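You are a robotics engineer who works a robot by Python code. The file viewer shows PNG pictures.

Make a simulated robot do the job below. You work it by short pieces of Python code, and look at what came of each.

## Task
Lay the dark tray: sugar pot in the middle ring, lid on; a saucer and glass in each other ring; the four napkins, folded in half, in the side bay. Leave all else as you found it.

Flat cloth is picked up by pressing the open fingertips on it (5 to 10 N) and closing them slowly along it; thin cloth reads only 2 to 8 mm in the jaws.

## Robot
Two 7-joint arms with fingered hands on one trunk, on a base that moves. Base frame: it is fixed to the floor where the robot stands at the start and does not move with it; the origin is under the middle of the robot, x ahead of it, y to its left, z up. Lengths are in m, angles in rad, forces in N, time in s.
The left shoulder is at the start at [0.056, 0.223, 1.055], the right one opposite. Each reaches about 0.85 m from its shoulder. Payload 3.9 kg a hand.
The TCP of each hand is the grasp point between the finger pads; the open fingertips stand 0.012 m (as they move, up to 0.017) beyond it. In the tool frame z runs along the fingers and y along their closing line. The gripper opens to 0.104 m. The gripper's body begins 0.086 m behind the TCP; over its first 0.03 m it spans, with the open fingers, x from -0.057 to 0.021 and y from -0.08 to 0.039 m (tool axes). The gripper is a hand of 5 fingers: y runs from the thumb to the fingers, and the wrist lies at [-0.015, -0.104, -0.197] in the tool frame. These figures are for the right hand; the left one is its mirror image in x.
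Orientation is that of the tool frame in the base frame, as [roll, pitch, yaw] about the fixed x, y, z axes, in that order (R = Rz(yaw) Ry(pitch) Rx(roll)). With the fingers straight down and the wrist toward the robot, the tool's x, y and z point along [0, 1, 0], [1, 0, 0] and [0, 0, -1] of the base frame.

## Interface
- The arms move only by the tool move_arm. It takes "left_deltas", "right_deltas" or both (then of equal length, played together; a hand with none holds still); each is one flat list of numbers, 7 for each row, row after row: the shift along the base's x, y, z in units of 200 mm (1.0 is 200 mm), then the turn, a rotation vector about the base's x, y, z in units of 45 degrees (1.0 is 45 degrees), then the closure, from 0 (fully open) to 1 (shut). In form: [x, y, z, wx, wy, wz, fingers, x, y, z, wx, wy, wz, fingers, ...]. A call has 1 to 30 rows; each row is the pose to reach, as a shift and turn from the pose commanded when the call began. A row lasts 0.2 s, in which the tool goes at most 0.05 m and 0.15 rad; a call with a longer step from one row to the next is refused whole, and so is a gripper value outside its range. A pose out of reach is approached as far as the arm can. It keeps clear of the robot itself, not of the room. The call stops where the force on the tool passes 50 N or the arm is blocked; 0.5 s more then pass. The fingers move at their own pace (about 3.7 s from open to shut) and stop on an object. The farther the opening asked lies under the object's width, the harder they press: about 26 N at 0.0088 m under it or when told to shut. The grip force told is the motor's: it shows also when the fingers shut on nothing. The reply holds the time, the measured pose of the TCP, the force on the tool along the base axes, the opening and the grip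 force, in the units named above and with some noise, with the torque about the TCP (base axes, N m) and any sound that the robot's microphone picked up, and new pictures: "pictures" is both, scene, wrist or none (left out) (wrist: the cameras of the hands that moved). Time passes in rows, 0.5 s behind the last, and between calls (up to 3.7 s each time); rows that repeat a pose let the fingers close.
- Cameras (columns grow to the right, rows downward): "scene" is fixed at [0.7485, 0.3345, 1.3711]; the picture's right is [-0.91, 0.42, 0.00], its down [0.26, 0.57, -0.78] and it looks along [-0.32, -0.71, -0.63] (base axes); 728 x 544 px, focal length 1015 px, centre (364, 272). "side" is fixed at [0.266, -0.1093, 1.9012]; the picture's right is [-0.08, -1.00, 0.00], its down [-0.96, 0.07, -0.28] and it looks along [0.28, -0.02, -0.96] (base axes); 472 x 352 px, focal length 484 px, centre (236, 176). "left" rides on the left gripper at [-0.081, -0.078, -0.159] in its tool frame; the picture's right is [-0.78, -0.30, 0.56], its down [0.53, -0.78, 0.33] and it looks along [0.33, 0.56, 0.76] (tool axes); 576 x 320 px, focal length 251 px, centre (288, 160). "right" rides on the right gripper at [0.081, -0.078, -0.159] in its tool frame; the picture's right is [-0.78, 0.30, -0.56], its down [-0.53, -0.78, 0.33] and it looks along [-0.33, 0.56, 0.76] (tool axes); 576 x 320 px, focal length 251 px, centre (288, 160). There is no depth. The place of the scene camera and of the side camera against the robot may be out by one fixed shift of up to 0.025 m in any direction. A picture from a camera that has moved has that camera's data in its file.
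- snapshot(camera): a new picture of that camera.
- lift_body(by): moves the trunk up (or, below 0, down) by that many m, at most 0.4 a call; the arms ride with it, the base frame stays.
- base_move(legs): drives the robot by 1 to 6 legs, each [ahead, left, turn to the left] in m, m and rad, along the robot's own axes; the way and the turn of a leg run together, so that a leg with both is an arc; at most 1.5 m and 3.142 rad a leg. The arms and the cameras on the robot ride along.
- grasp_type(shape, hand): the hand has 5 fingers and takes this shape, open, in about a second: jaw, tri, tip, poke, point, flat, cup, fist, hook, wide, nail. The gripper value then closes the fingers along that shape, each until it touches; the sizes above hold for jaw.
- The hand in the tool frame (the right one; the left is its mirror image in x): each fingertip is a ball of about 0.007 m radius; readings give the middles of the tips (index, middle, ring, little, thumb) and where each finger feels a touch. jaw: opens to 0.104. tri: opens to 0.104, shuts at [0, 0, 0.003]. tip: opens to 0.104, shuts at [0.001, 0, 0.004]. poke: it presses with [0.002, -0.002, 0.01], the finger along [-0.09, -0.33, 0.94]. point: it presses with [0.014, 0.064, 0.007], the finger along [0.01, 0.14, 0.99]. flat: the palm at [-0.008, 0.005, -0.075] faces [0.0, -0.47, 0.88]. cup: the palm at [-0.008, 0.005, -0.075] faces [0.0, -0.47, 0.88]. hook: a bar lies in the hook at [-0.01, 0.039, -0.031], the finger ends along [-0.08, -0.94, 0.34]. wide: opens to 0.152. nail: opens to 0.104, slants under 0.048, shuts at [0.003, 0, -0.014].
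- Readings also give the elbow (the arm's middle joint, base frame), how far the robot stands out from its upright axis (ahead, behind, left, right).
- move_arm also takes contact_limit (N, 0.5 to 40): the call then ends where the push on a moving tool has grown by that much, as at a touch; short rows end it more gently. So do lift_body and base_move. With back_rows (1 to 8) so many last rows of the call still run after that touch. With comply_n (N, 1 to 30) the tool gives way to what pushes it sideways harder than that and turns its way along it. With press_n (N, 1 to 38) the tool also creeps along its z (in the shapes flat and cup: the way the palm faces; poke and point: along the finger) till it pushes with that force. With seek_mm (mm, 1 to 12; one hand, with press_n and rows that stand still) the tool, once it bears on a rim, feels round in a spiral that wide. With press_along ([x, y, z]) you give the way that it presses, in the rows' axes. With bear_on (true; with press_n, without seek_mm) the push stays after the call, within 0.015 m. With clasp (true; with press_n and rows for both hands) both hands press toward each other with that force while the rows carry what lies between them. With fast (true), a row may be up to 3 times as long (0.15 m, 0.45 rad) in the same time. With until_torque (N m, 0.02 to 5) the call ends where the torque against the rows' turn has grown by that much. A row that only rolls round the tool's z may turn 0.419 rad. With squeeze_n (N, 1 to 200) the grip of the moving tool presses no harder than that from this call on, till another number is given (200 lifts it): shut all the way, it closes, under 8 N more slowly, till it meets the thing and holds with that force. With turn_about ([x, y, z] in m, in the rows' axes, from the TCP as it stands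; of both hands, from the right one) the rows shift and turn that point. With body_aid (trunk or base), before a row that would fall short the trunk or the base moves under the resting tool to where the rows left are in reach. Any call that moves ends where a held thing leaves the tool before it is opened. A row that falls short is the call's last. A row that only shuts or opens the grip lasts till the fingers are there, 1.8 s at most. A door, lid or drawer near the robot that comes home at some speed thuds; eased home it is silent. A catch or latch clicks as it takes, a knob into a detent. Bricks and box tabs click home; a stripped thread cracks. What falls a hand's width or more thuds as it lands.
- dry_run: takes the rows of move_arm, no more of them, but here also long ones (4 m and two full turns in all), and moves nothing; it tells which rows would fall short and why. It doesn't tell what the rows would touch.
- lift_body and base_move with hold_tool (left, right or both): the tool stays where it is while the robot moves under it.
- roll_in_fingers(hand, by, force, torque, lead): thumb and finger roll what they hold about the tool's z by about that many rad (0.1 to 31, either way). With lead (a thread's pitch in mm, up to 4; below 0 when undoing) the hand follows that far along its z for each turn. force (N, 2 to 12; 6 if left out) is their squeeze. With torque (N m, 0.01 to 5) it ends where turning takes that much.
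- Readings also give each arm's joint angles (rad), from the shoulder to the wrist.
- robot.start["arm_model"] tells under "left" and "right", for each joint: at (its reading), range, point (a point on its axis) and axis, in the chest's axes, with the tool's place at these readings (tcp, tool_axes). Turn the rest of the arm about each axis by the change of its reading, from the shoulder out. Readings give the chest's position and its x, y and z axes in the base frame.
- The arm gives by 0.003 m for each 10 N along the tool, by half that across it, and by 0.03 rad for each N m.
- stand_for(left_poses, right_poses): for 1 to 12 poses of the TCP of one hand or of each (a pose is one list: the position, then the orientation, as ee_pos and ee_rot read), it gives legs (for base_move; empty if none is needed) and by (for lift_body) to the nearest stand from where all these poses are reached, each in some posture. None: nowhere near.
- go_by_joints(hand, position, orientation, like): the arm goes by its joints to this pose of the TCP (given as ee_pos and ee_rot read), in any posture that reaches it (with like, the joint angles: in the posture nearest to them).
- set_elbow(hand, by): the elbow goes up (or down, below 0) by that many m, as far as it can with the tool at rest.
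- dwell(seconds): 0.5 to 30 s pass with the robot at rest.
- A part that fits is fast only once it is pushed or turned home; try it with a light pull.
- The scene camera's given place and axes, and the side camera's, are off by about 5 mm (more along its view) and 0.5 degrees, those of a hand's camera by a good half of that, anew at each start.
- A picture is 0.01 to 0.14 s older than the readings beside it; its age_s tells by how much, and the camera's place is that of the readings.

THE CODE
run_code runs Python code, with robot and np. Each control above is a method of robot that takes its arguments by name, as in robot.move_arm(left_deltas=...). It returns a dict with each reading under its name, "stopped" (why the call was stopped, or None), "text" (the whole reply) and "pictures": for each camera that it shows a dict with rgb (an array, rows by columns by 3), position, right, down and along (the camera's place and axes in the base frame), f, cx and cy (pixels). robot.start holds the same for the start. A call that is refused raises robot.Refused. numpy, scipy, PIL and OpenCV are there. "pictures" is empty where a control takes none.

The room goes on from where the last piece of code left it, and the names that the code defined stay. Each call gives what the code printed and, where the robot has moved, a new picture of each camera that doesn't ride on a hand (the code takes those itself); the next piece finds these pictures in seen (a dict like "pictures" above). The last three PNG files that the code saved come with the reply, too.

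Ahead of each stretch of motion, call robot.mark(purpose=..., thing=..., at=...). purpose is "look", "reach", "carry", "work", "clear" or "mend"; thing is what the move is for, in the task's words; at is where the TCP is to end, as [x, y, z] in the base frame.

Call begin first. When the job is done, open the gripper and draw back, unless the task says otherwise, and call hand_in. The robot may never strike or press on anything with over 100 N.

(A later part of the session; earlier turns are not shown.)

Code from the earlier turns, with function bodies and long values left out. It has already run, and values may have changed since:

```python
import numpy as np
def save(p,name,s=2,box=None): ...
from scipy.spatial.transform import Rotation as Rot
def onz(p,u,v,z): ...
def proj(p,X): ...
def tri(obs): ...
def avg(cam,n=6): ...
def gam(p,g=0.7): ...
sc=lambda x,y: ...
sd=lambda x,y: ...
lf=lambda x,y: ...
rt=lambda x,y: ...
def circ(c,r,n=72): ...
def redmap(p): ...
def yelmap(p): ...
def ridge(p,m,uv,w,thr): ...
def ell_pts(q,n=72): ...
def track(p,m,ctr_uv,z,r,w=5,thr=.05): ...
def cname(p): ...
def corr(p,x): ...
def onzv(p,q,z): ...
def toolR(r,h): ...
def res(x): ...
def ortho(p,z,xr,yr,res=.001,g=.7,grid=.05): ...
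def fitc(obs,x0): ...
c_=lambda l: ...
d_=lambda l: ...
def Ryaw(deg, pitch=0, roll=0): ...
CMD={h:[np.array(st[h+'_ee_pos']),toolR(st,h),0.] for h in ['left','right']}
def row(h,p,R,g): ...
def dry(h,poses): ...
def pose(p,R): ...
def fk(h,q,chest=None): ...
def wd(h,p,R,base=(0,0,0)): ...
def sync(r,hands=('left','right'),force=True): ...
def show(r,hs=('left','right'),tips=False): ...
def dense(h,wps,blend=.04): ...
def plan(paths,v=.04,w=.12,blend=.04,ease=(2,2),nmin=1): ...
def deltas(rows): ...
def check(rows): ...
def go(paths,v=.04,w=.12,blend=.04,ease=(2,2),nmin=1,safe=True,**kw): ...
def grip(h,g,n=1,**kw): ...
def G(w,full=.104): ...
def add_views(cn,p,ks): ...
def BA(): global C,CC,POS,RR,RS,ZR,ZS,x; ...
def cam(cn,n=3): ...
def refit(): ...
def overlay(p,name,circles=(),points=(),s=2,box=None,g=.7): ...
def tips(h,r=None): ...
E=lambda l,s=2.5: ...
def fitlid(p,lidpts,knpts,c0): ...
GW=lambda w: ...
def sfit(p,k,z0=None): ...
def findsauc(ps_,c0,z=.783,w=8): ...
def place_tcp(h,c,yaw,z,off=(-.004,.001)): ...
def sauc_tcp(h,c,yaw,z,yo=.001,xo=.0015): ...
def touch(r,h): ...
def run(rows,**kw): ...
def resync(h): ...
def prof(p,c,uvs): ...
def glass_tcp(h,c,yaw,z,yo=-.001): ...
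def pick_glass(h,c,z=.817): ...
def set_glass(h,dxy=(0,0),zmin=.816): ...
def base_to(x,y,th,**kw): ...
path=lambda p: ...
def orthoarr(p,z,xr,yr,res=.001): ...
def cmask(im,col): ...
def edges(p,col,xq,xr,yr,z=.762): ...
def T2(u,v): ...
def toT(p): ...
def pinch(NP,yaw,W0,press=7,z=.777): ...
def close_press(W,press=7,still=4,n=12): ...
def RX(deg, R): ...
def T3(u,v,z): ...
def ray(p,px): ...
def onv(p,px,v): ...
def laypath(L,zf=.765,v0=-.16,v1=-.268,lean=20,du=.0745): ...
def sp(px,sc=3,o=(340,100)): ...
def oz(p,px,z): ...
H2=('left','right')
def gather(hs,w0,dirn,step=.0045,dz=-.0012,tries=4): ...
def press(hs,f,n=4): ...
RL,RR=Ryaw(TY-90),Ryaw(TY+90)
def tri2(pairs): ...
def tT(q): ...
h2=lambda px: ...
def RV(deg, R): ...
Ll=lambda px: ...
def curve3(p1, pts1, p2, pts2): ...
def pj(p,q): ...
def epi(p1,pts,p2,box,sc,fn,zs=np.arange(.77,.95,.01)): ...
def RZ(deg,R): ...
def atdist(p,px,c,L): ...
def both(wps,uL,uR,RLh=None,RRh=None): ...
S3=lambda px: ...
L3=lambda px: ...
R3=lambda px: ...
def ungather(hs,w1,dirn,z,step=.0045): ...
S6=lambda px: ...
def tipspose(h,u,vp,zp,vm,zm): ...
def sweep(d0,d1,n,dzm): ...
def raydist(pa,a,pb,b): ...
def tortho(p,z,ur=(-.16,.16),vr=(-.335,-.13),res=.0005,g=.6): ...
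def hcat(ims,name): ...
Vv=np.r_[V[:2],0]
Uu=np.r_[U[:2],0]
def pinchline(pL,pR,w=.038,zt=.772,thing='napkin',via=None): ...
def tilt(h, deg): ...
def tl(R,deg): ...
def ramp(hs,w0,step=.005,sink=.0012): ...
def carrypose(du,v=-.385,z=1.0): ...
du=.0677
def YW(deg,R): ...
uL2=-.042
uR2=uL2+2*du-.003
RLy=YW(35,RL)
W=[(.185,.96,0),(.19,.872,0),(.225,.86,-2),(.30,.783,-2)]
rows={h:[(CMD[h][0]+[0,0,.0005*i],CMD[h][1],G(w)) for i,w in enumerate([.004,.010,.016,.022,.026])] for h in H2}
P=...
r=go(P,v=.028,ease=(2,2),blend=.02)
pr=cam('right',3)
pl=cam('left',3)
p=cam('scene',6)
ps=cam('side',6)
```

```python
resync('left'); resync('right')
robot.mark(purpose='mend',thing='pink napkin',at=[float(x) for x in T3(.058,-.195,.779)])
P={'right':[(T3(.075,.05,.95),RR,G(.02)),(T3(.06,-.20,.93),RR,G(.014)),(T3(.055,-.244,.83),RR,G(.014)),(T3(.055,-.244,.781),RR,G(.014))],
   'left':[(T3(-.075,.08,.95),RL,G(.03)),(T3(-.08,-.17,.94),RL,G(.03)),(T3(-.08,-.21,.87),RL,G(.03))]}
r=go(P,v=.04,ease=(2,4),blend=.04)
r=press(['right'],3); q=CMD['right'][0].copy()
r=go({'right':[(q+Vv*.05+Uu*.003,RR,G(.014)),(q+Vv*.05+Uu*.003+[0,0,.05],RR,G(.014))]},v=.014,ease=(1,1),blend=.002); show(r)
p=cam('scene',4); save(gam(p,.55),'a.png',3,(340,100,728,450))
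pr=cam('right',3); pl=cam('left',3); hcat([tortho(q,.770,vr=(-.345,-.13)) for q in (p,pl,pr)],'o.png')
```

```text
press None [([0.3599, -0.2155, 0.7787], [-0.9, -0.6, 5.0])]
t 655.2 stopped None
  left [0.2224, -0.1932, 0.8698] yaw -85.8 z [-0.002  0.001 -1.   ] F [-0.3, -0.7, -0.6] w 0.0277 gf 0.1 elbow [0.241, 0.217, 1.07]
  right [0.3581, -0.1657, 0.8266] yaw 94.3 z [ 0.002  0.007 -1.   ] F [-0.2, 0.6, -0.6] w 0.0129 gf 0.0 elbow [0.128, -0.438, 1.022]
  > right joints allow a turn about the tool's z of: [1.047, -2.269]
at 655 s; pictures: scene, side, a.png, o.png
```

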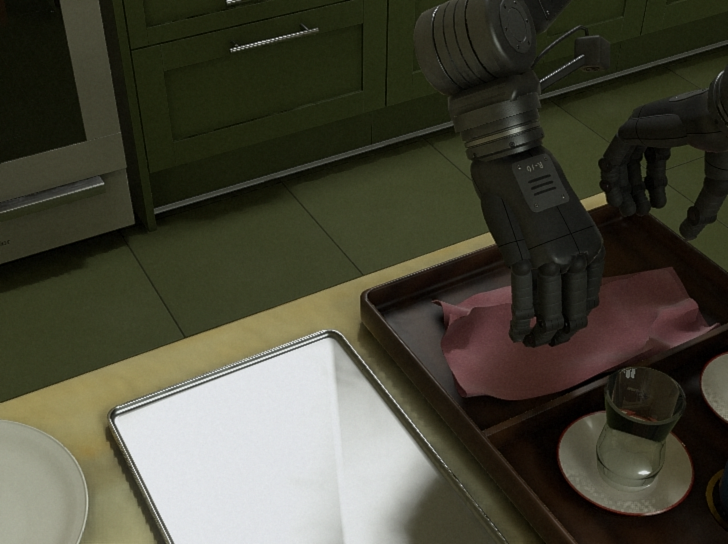

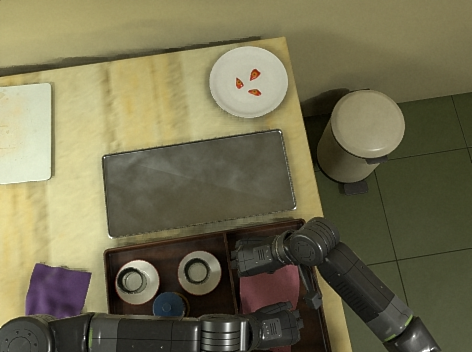

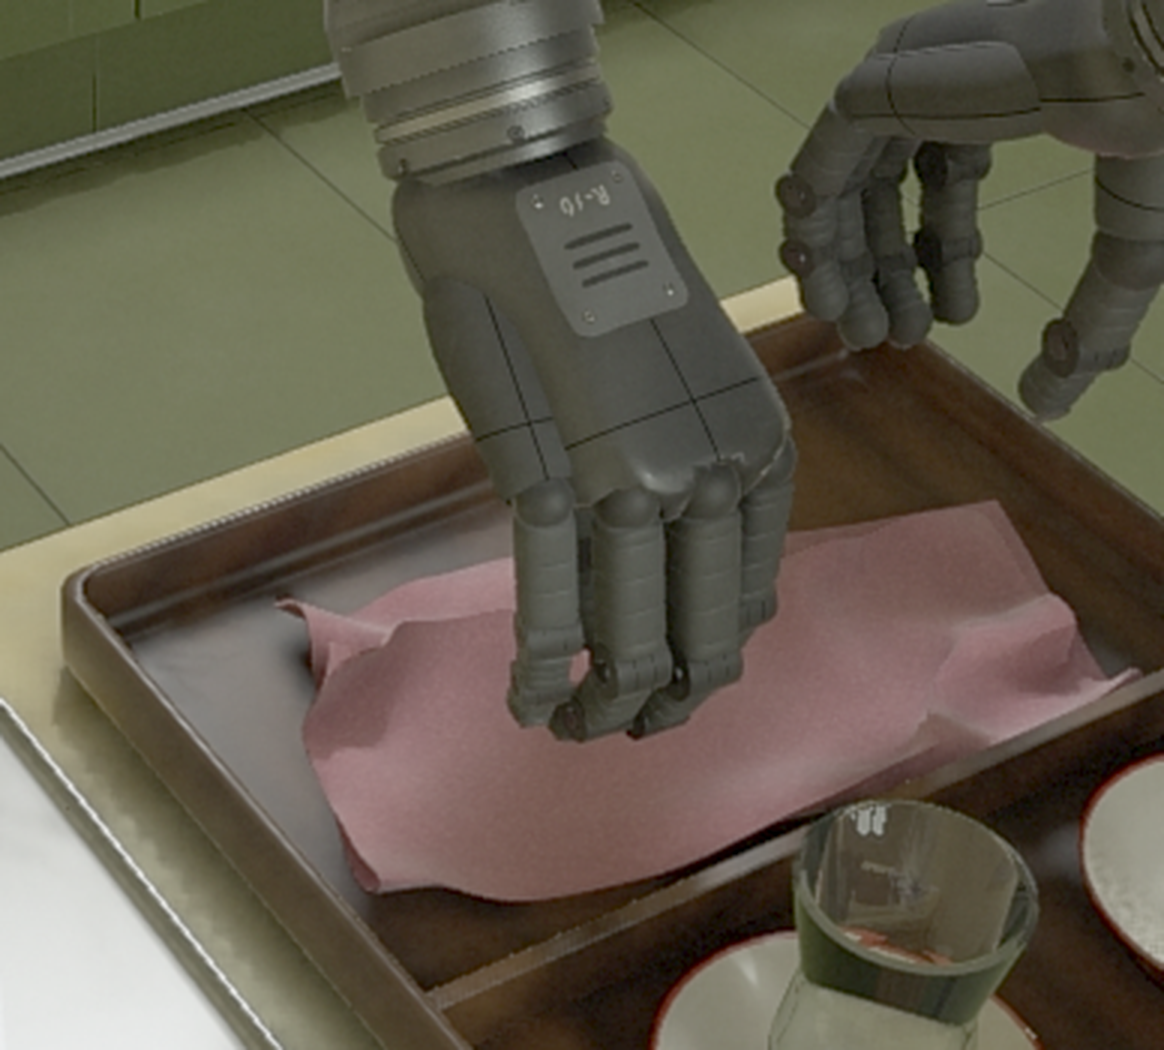

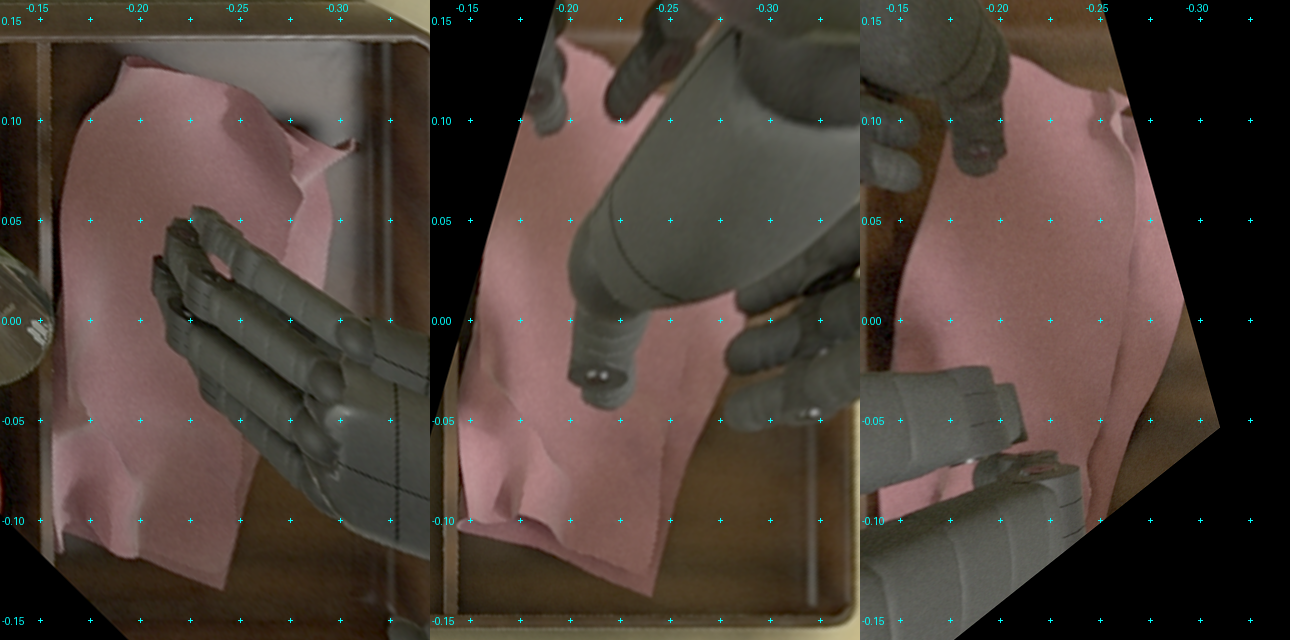

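```python
robot.mark(purpose='mend',thing='pink napkin',at=[float(x) for x in T3(-.078,-.225,.779)])
r=go({'left':[(T3(-.078,-.203,.81),RL,G(.024)),(T3(-.078,-.203,.781),RL,G(.024))],'right':[(T3(.075,-.19,.86),RR,G(.02))]},v=.025,ease=(1,3),blend=.01)
r=press(['left'],3); q=CMD['left'][0].copy()
r=go({'left':[(q-Vv*.026+Uu*.002,RL,G(.024)),(q-Vv*.026+Uu*.002+[0,0,.07],RL,G(.024))]},v=.016,ease=(1,1),blend=.002); show(r)
p=cam('scene',6); save(gam(p,.55),'a.png',10,(410,275,510,385))
pr=cam('right',5); pl=cam('left',3); hcat([tortho(q,.770,vr=(-.345,-.13)) for q in (p,pl,pr)],'o.png')
c=pj(pr,T3(.09,-.27,.775)); save(gam(pr,.8),'r.png',8,(int(c[0])-70,int(min(c[1]+50,320))-110,int(c[0])+50,int(min(c[1]+50,320)))); print(c)
```

```text
press None [([0.2238, -0.1862, 0.7787], [-0.3, -0.5, 5.4])]
t 659.9 stopped None
  left [0.2281, -0.2117, 0.846] yaw -85.8 z [-0.002  0.003 -1.   ] F [-0.5, -0.6, -0.6] w 0.0251 gf 0.0 elbow [0.236, 0.198, 1.027]
  right [0.375, -0.1611, 0.8581] yaw 94.3 z [-0.     0.007 -1.   ] F [-0.2, 0.3, -0.9] w 0.019 gf 0.1 elbow [0.144, -0.429, 1.029]
  > left joints allow a turn about the tool's z of: [0.698, -0.873]
[219.59833098 313.68052851]
at 660 s; pictures: scene, side, a.png, o.png, r.png
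```

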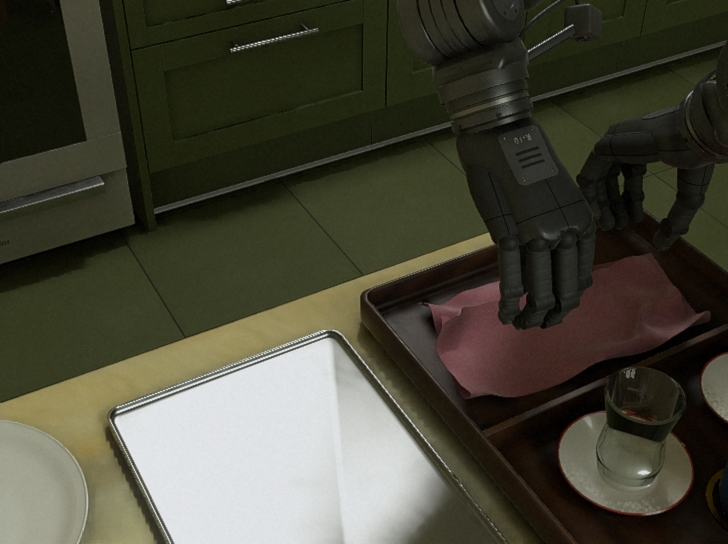

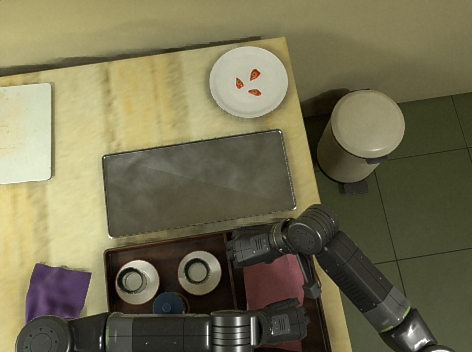

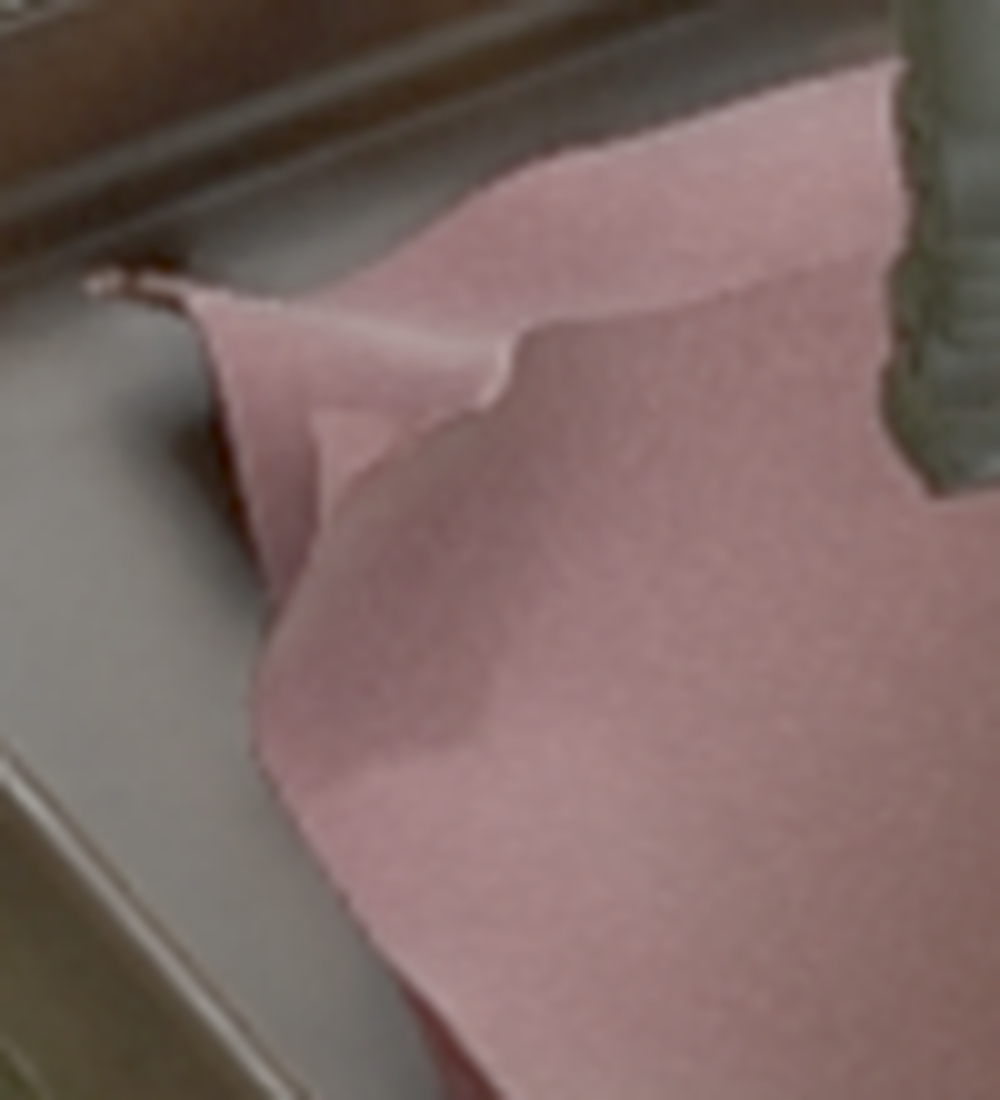

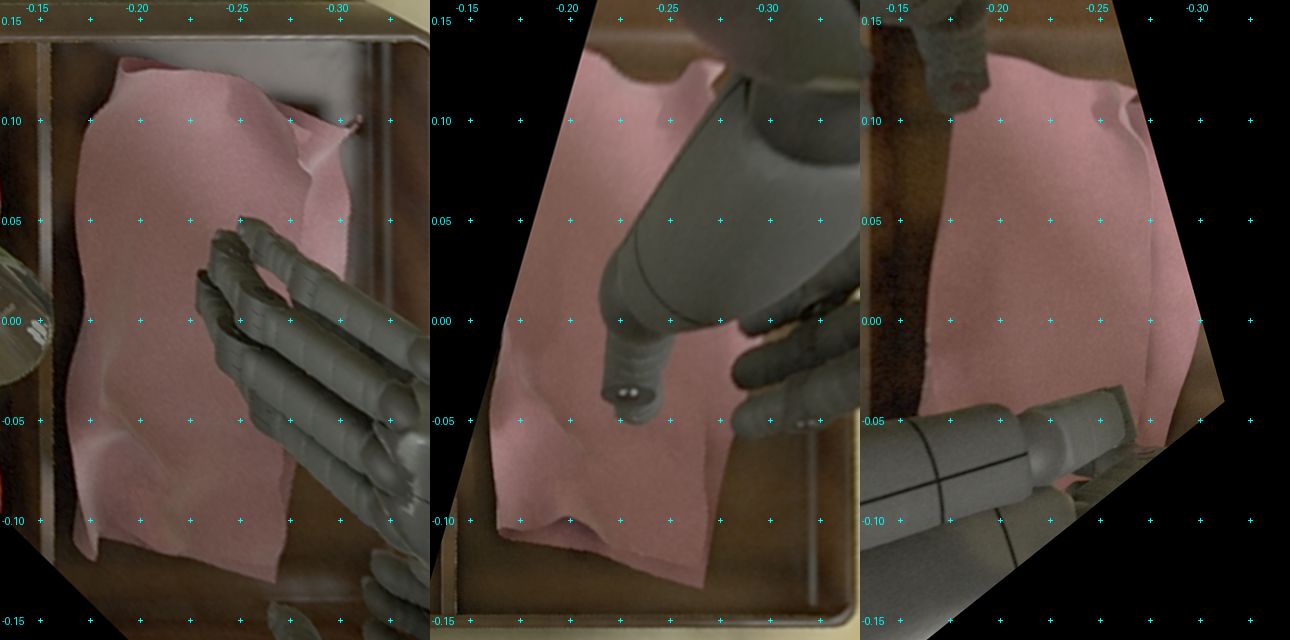

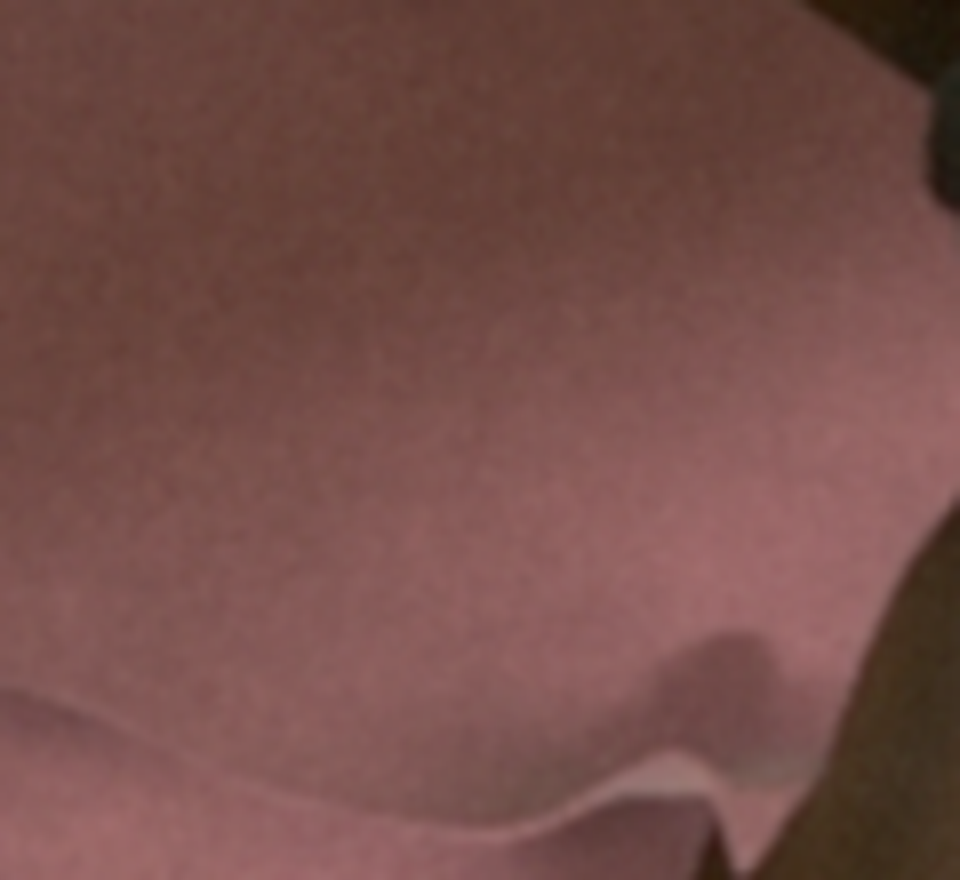

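```python
resync('left'); resync('right')
robot.mark(purpose='reach',thing='purple napkin',at=[.382,.325,.775])
Rl,Rr=Ryaw(2-90),Ryaw(-12+90)
P={'left':[(T3(-.085,-.19,.94),RL,G(.03)),(T3(-.085,.12,.95),RL,G(.036)),((.198,.30,.88),Rl,G(.036)),((.198,.33,.84),Rl,G(.036))],
   'right':[(T3(.085,-.15,.94),RR,G(.03)),(T3(.10,.12,.95),RR,G(.036)),((.38,.29,.88),Rr,G(.036)),((.382,.315,.84),Rr,G(.036))]}
r=go(P,v=.04,ease=(2,3),blend=.04); show(r)
pr=cam('right',3); pl=cam('left',3); ps=cam('side',3); save(gam(pl),'l.png',2); save(gam(pr),'r.png',2)
hcat([ortho(q,.766,(.14,.44),(.19,.39),.0005,grid=.025) for q in (pl,pr,ps)],'o.png')
```

```text
t 664.8 stopped None
  left [0.1981, 0.3292, 0.8398] yaw -87.9 z [ 0.005 -0.001 -1.   ] F [-0.2, -0.6, -0.6] w 0.035 gf 0.0 elbow [-0.04, 0.608, 1.046]
  right [0.3811, 0.3163, 0.8398] yaw 78.2 z [-0. -0. -1.] F [-0.1, 0.5, -0.4] w 0.0342 gf 0.1 elbow [0.27, -0.077, 1.044]
  > left joints allow a turn about the tool's z of: [2.793, -0.873]
  > right joints allow a turn about the tool's z of: [1.396, -0.524]
at 665 s; pictures: scene, side, l.png, r.png, o.png
```

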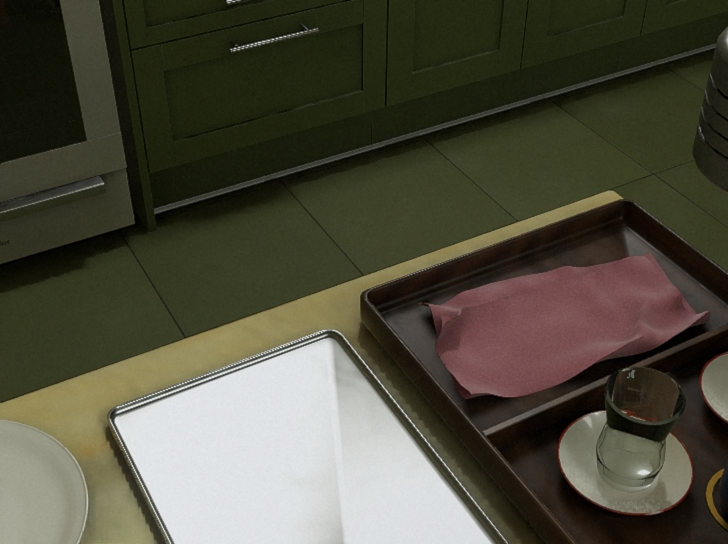

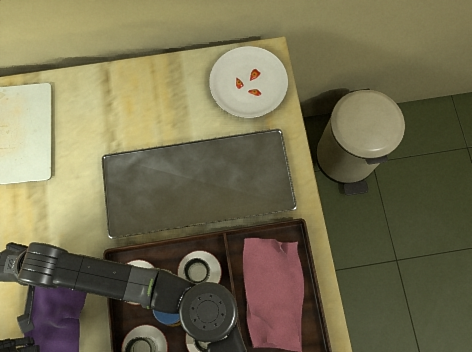

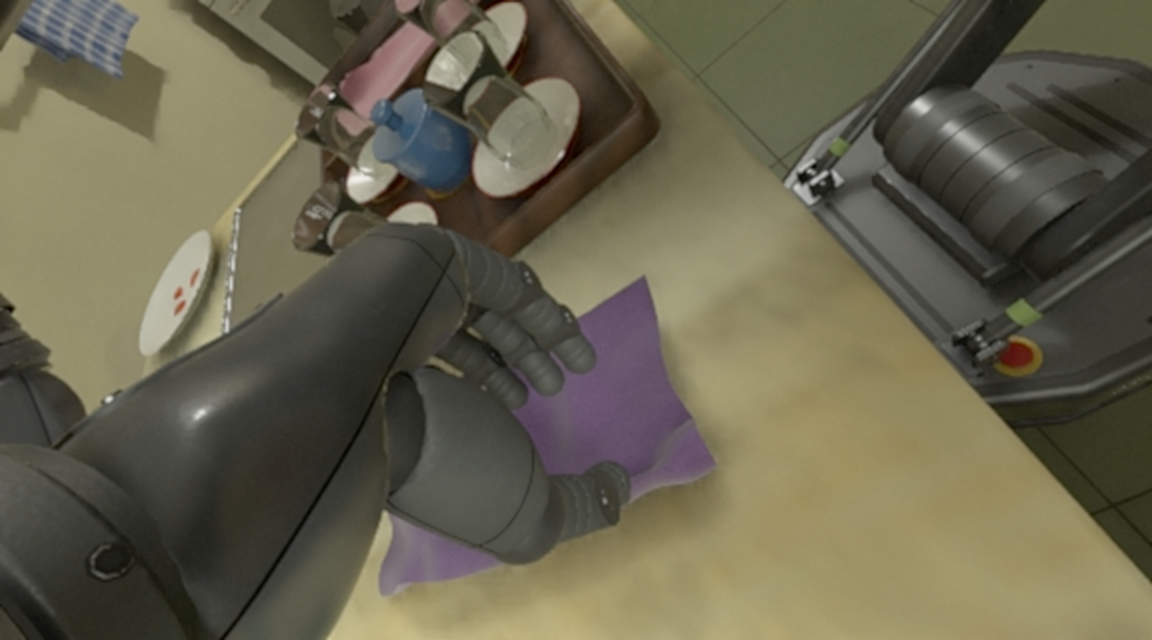

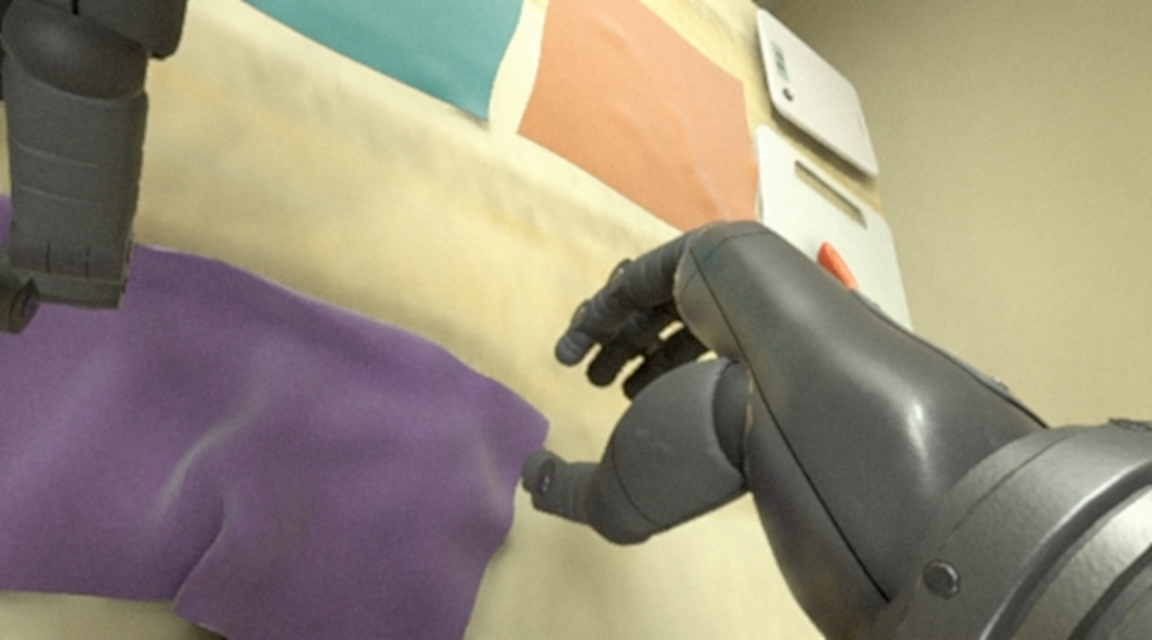

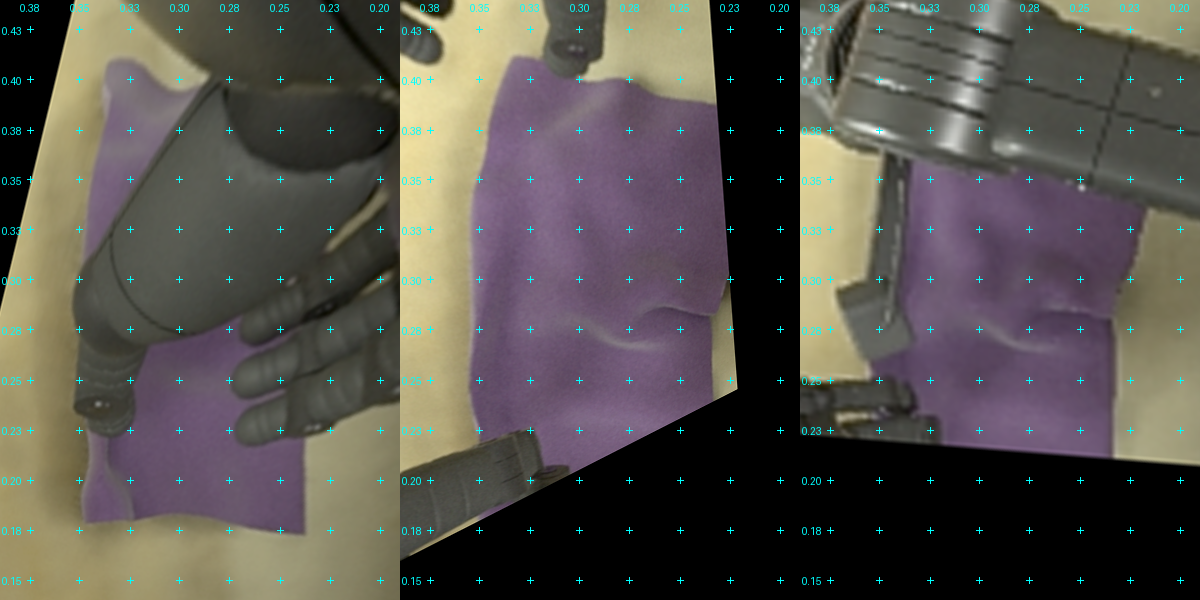

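```python
RXw=lambda deg,R,a: Rot.from_rotvec(np.radians(deg)*np.array([np.cos(np.radians(a)),np.sin(np.radians(a)),0])).as_matrix()@R
Rl2,Rr2=RXw(-1,Rl,2),RXw(-.5,Rr,-12)
nR=np.array([np.sin(np.radians(12)),np.cos(np.radians(12)),0])
qL=np.array([.199,.329,.776]); qR=np.array([.384,.341,.776])+nR*(.008-.0235)
r=go({'left':[(qL+[0,0,.02],Rl2,G(.036)),(qL,Rl2,G(.036))],'right':[(qR+[0,0,.02],Rr2,G(.033)),(qR,Rr2,G(.033))]},v=.022,ease=(1,3),blend=.01)
r=press(H2,4); print([(r[h+'_torque'],r[h+'_grip_width']) for h in H2])
robot.mark(purpose='work',thing='purple napkin',at=[float(x) for x in qR+nR*.014])
r=gather(H2,.035,[.08,.997,0]); show(r,tips=True)
pr=cam('right',2); pl=cam('left',2); save(gam(pl),'l.png',2); save(gam(pr),'r.png',2)
```

```text
press None [([0.199, 0.3283, 0.7723], [-1.1, 0.2, 7.7]), ([0.3804, 0.3265, 0.7724], [-0.7, -0.3, 4.4])]
[([0.17, 0.01, -0.01], 0.0357), ([-0.07, -0.05, -0.01], 0.0331)]
gather None [(0.0057, 6.6), (0.0034, 4.6)]
t 671.4 stopped None
  left [0.1997, 0.3426, 0.7728] yaw -88.0 z [ 0.004 -0.024 -1.   ] F [-1.7, -2.4, 6.6] w 0.0057 gf 26.5 elbow [-0.041, 0.607, 1.034]
   tips [[-0.0058, 0.0132, 0.0036], [0.0109, 0.0102, 0.004], [0.0282, 0.0053, 0.001], [0.0432, 0.0053, -0.0124], [-0.0014, -0.0001, -0.0012]]
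  right [0.3822, 0.3417, 0.7722] yaw 78.1 z [-0.004 -0.006 -1.   ] F [0.7, 0.4, 4.6] w 0.0034 gf 25.7 elbow [0.254, -0.039, 1.005]
   tips [[0.0127, 0.009, 0.0053], [-0.0102, 0.0052, 0.0017], [-0.0276, 0.0038, 0.0012], [-0.0422, 0.0063, -0.0128], [0.0039, 0.0016, -0.0027]]
  > left_mean force: [-1.03, -2.27, 6.2]
  > right_mean force: [-0.89, -0.39, 4.29]
  > right_touch: [[0.0111, 0.0116, 0.0122], -, -, -, -]
  > left joints allow a turn about the tool's z of: [2.793, -1.047]
  > right joints allow a turn about the tool's z of: [1.047, -0.349]
at 672 s; pictures: scene, side, l.png, r.png
```

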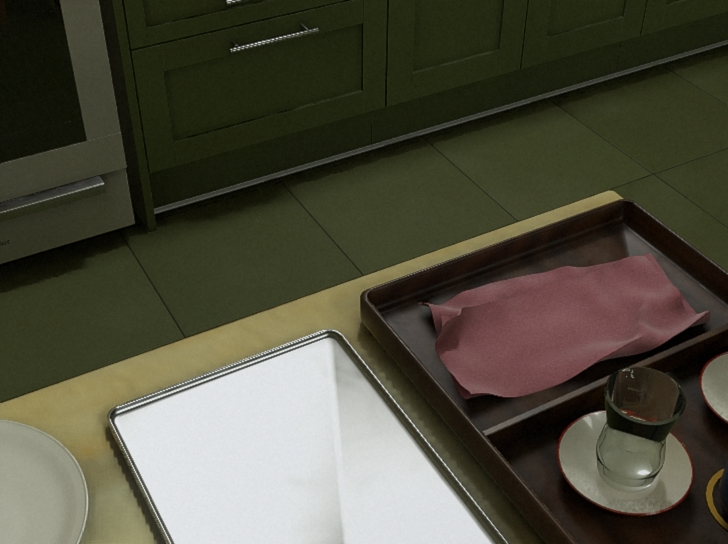

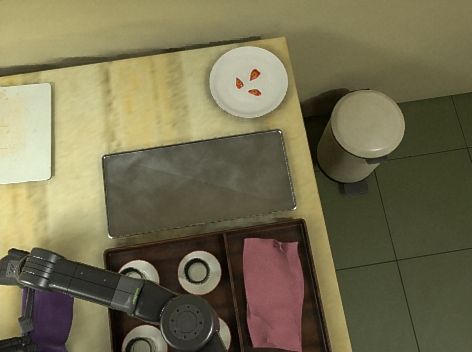

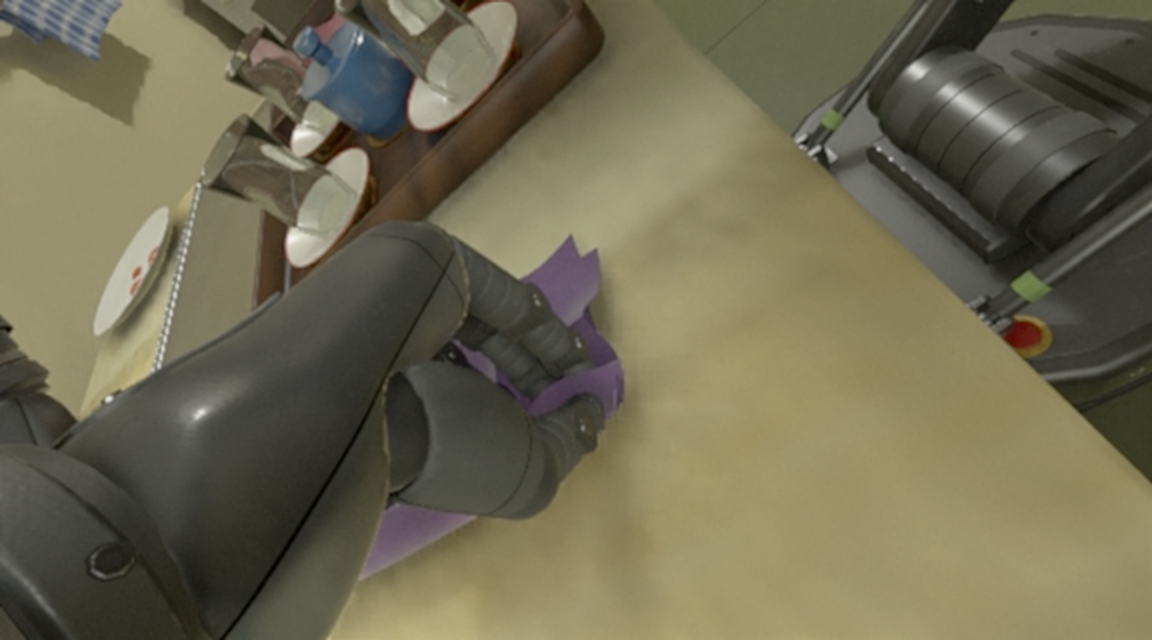

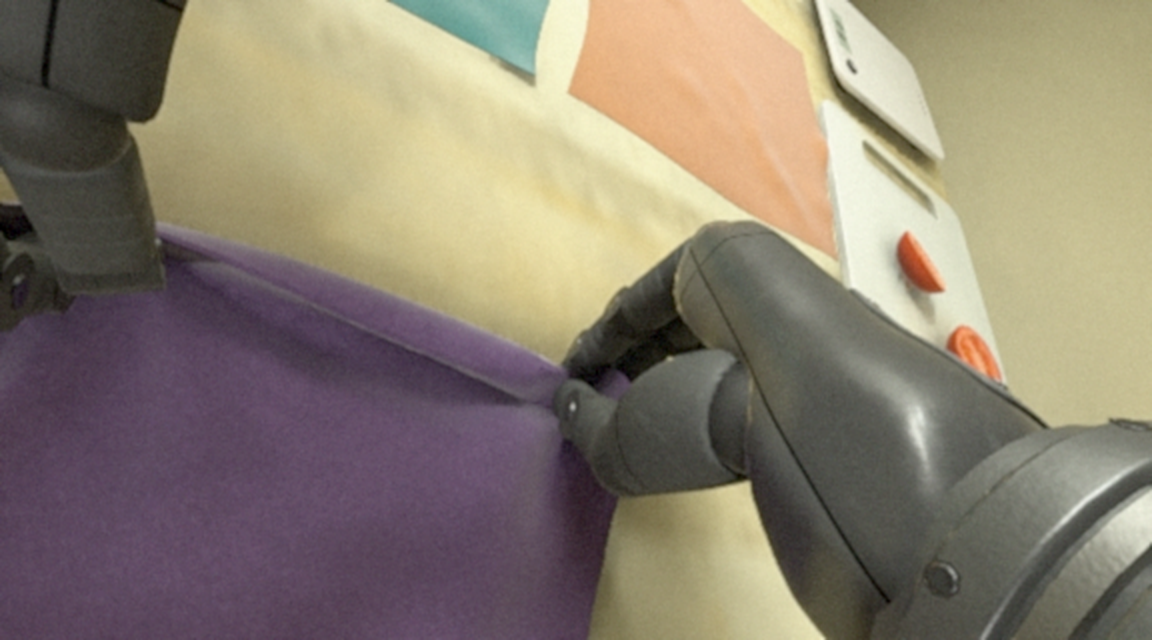

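```python
d=np.linalg.norm(CMD['left'][0]-CMD['right'][0]); print(d)
uL,uR=-.097,-.097+d+.001
robot.mark(purpose='carry',thing='purple napkin',at=[float(x) for x in T3(uR,-.27,.795)])
P={}
for h,u,R0 in (('left',uL,RL),('right',uR,RR)):
    q,R,g=CMD[h]; t=tT(q)
    P[h]=[(q+[0,-.012,.04],R,1),(T3(t[0]*.7+u*.3,.255,.90),R0 if h=='left' else YW(-8,RR),1),(T3(u,.19,.995),R0,1),(T3(u,-.11,.995),RX(5,R0),1),(T3(u,-.124,.925),RX(10,R0),1)]
r=go(P,v=.03,ease=(5,4),blend=.035); show(r)
p=cam('scene',3); save(gam(p,.55),'a.png',3,(340,150,728,500))
pr=cam('right',2); pl=cam('left',2); save(gam(pl),'l.png',2); save(gam(pr),'r.png',2)
```

```text
0.1814089578824596
t 678.2 stopped None
  left [0.1985, -0.1079, 0.9222] yaw -85.3 z [-0.009  0.167 -0.986] F [0.4, -0.7, -0.7] w 0.0053 gf 26.2 elbow [0.235, 0.266, 1.146]
  right [0.3802, -0.0942, 0.9218] yaw 94.6 z [-0.016  0.169 -0.985] F [-0.9, 0.3, -0.6] w 0.0004 gf 25.9 elbow [0.172, -0.407, 1.026]
  > left joints allow a turn about the tool's z of: [1.396, -1.047]
  > right joints allow a turn about the tool's z of: [4.014, -2.269]
at 679 s; pictures: scene, side, a.png, l.png, r.png
```

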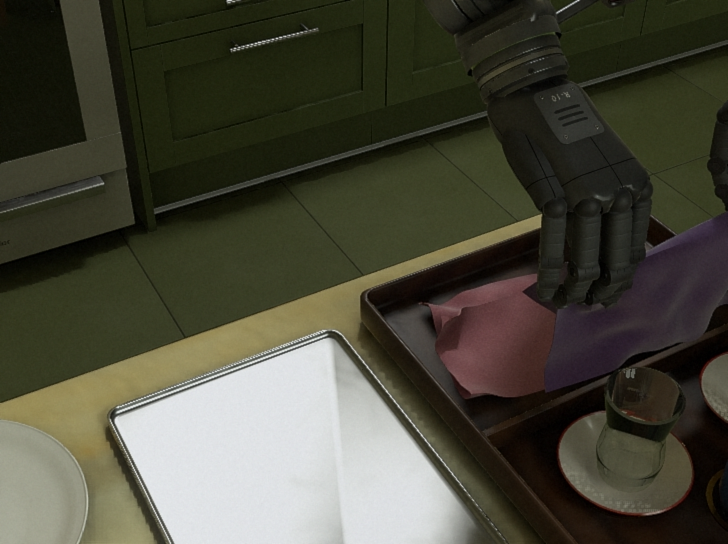

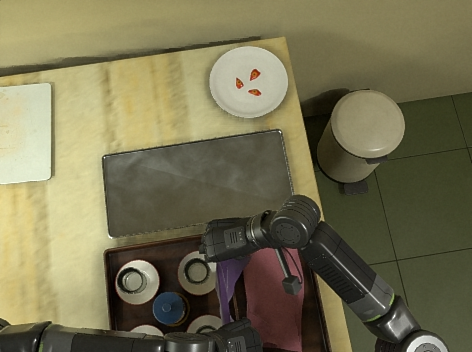

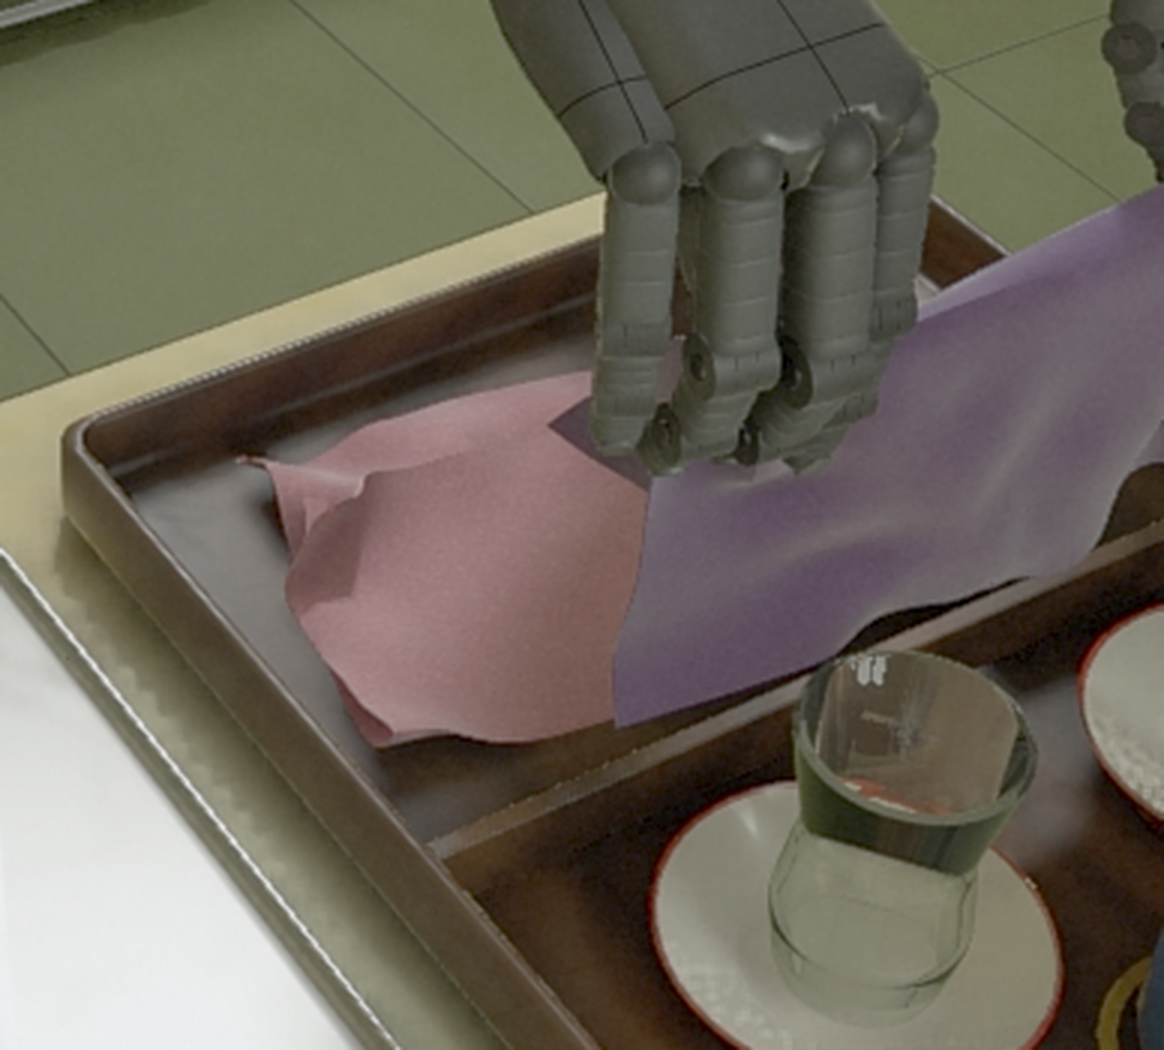

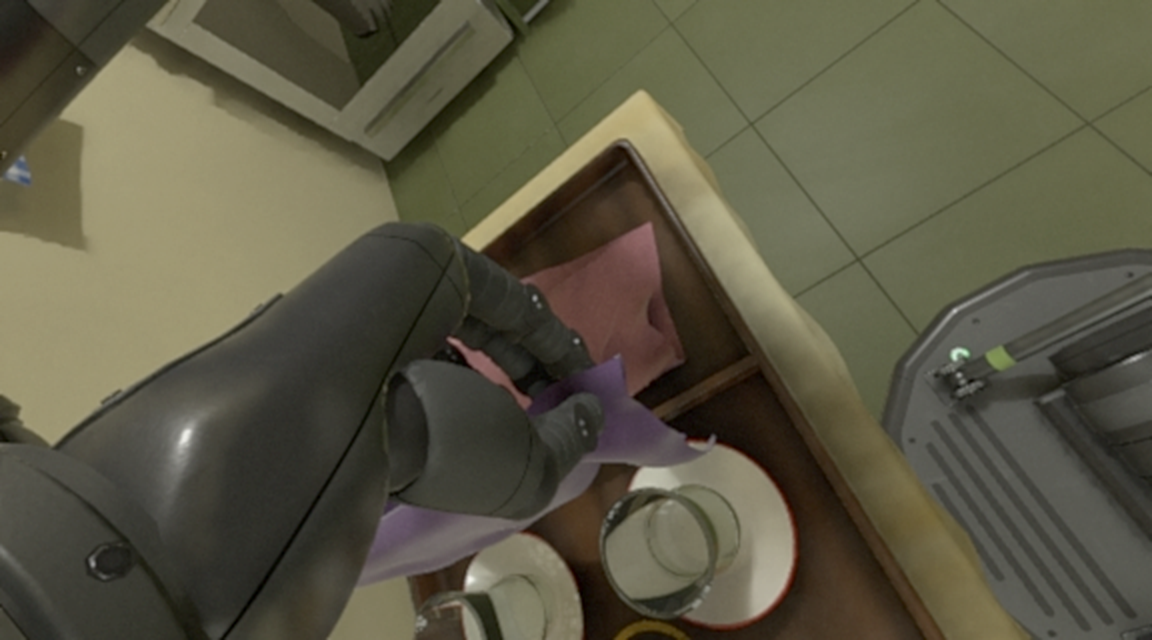

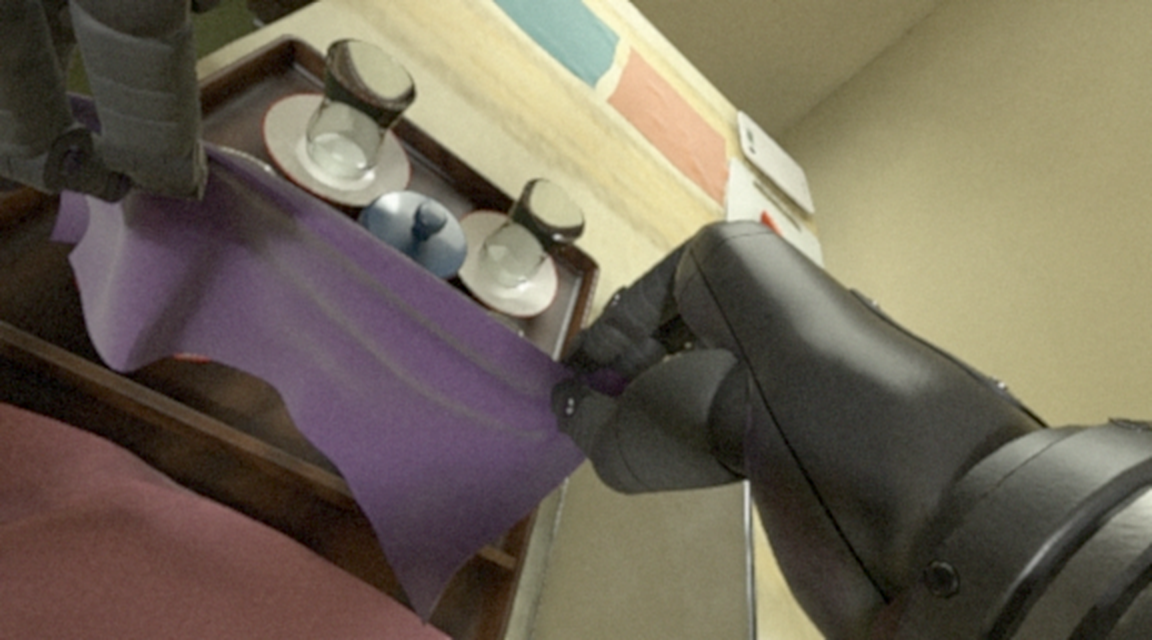

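```python
q,e=tri2([(p,sp((550,425),3,(340,150))),(pr,(214,311))]); print('back far',tT(q),e)
print('front far',[onv(p,sp((617,726),3,(340,150)),v).round(3) for v in (-.11,-.125,-.14)])
for px in [(172,240),(135,190),(62,186),(27,120)]: print(px,[onv(pr,px,v).round(3) for v in (-.12,-.135,-.15)])
ps=cam('side',4); save(gam(ps,.6),'c.png',9,(190,215,290,352))
```

```text
back far [ 0.082  -0.1946  0.8607] [0. 0.]
front far [array([ 0.122, -0.11 ,  0.846]), array([ 0.108, -0.125,  0.825]), array([ 0.094, -0.14 ,  0.805])]
(172, 240) [array([ 0.048, -0.12 ,  0.732]), array([ 0.042, -0.135,  0.778]), array([ 0.036, -0.15 ,  0.824])]
(135, 190) [array([-0.015, -0.12 ,  0.813]), array([-0.012, -0.135,  0.848]), array([-0.01 , -0.15 ,  0.883])]
(62, 186) [array([-0.078, -0.12 ,  0.74 ]), array([-0.067, -0.135,  0.785]), array([-0.055, -0.15 ,  0.83 ])]
(27, 120) [array([-0.102, -0.12 ,  0.837]), array([-0.088, -0.135,  0.869]), array([-0.073, -0.15 ,  0.9  ])]
at 679 s; pictures: c.png
```

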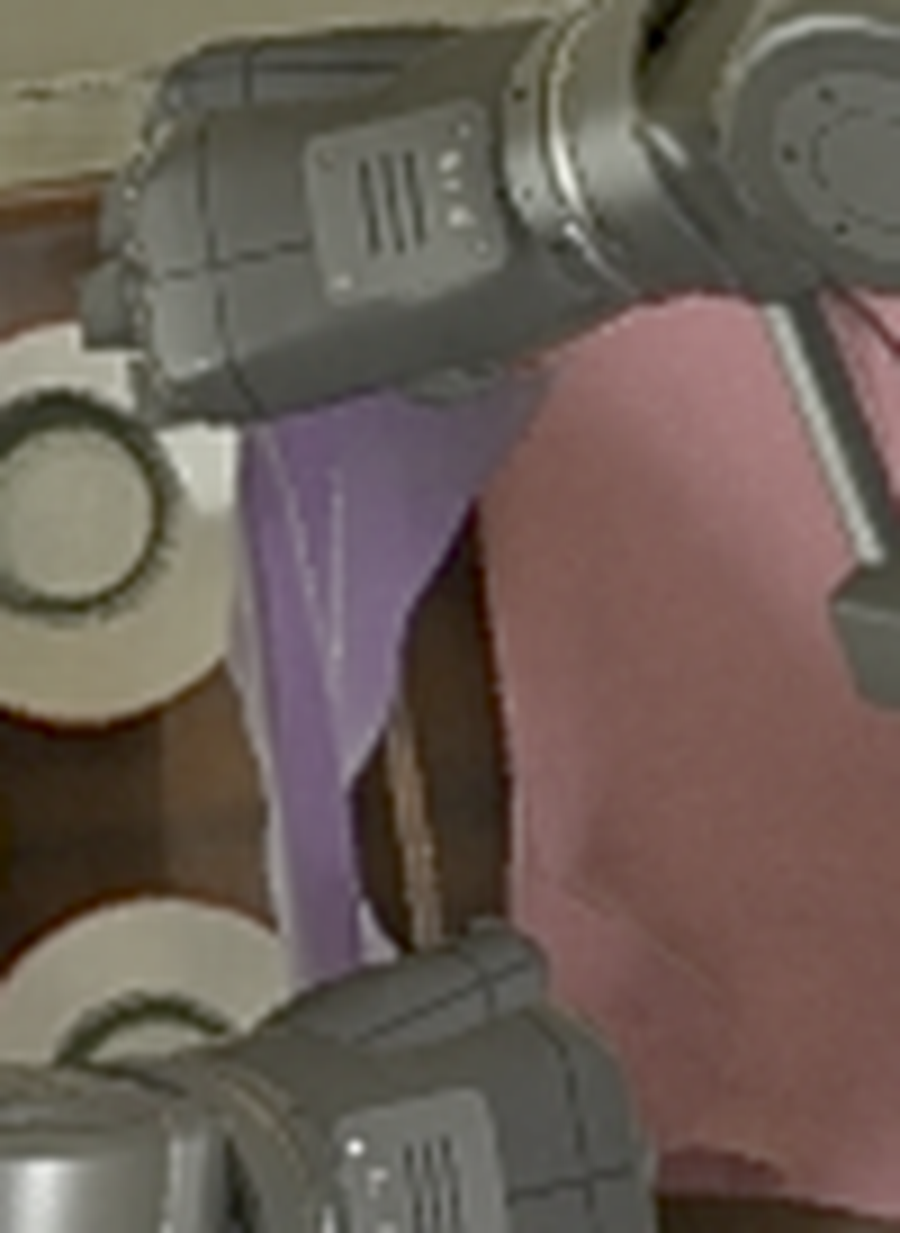

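```python
P={'left':[(T3(uL,-.126,.908),RX(16,RL),1)],'right':[(T3(uR,-.126,.908),RX(34,YW(15,RR)),1)]}
r=go(P,v=.02,w=.10,ease=(1,2)); show(r)
p=cam('scene',3); save(gam(p,.55),'a.png',3,(340,150,728,500))
pr=cam('right',2); save(gam(pr),'r.png',2)
ps=cam('side',4); save(gam(ps,.6),'c.png',9,(190,215,290,352))
```

```text
t 680.4 stopped None
  left [0.1982, -0.1103, 0.9055] yaw -85.3 z [-0.017  0.274 -0.962] F [0.5, -0.5, -0.7] w 0.0053 gf 26.0 elbow [0.233, 0.241, 1.145]
  right [0.3804, -0.0961, 0.905] yaw 112.5 z [-0.044  0.556 -0.83 ] F [-0.6, 0.5, -0.8] w 0.0004 gf 25.8 elbow [0.161, -0.405, 0.978]
  > left joints allow a turn about the tool's z of: [1.222, -0.698]
  > right joints allow a turn about the tool's z of: [4.712, -1.745]
at 681 s; pictures: scene, side, a.png, r.png, c.png
```

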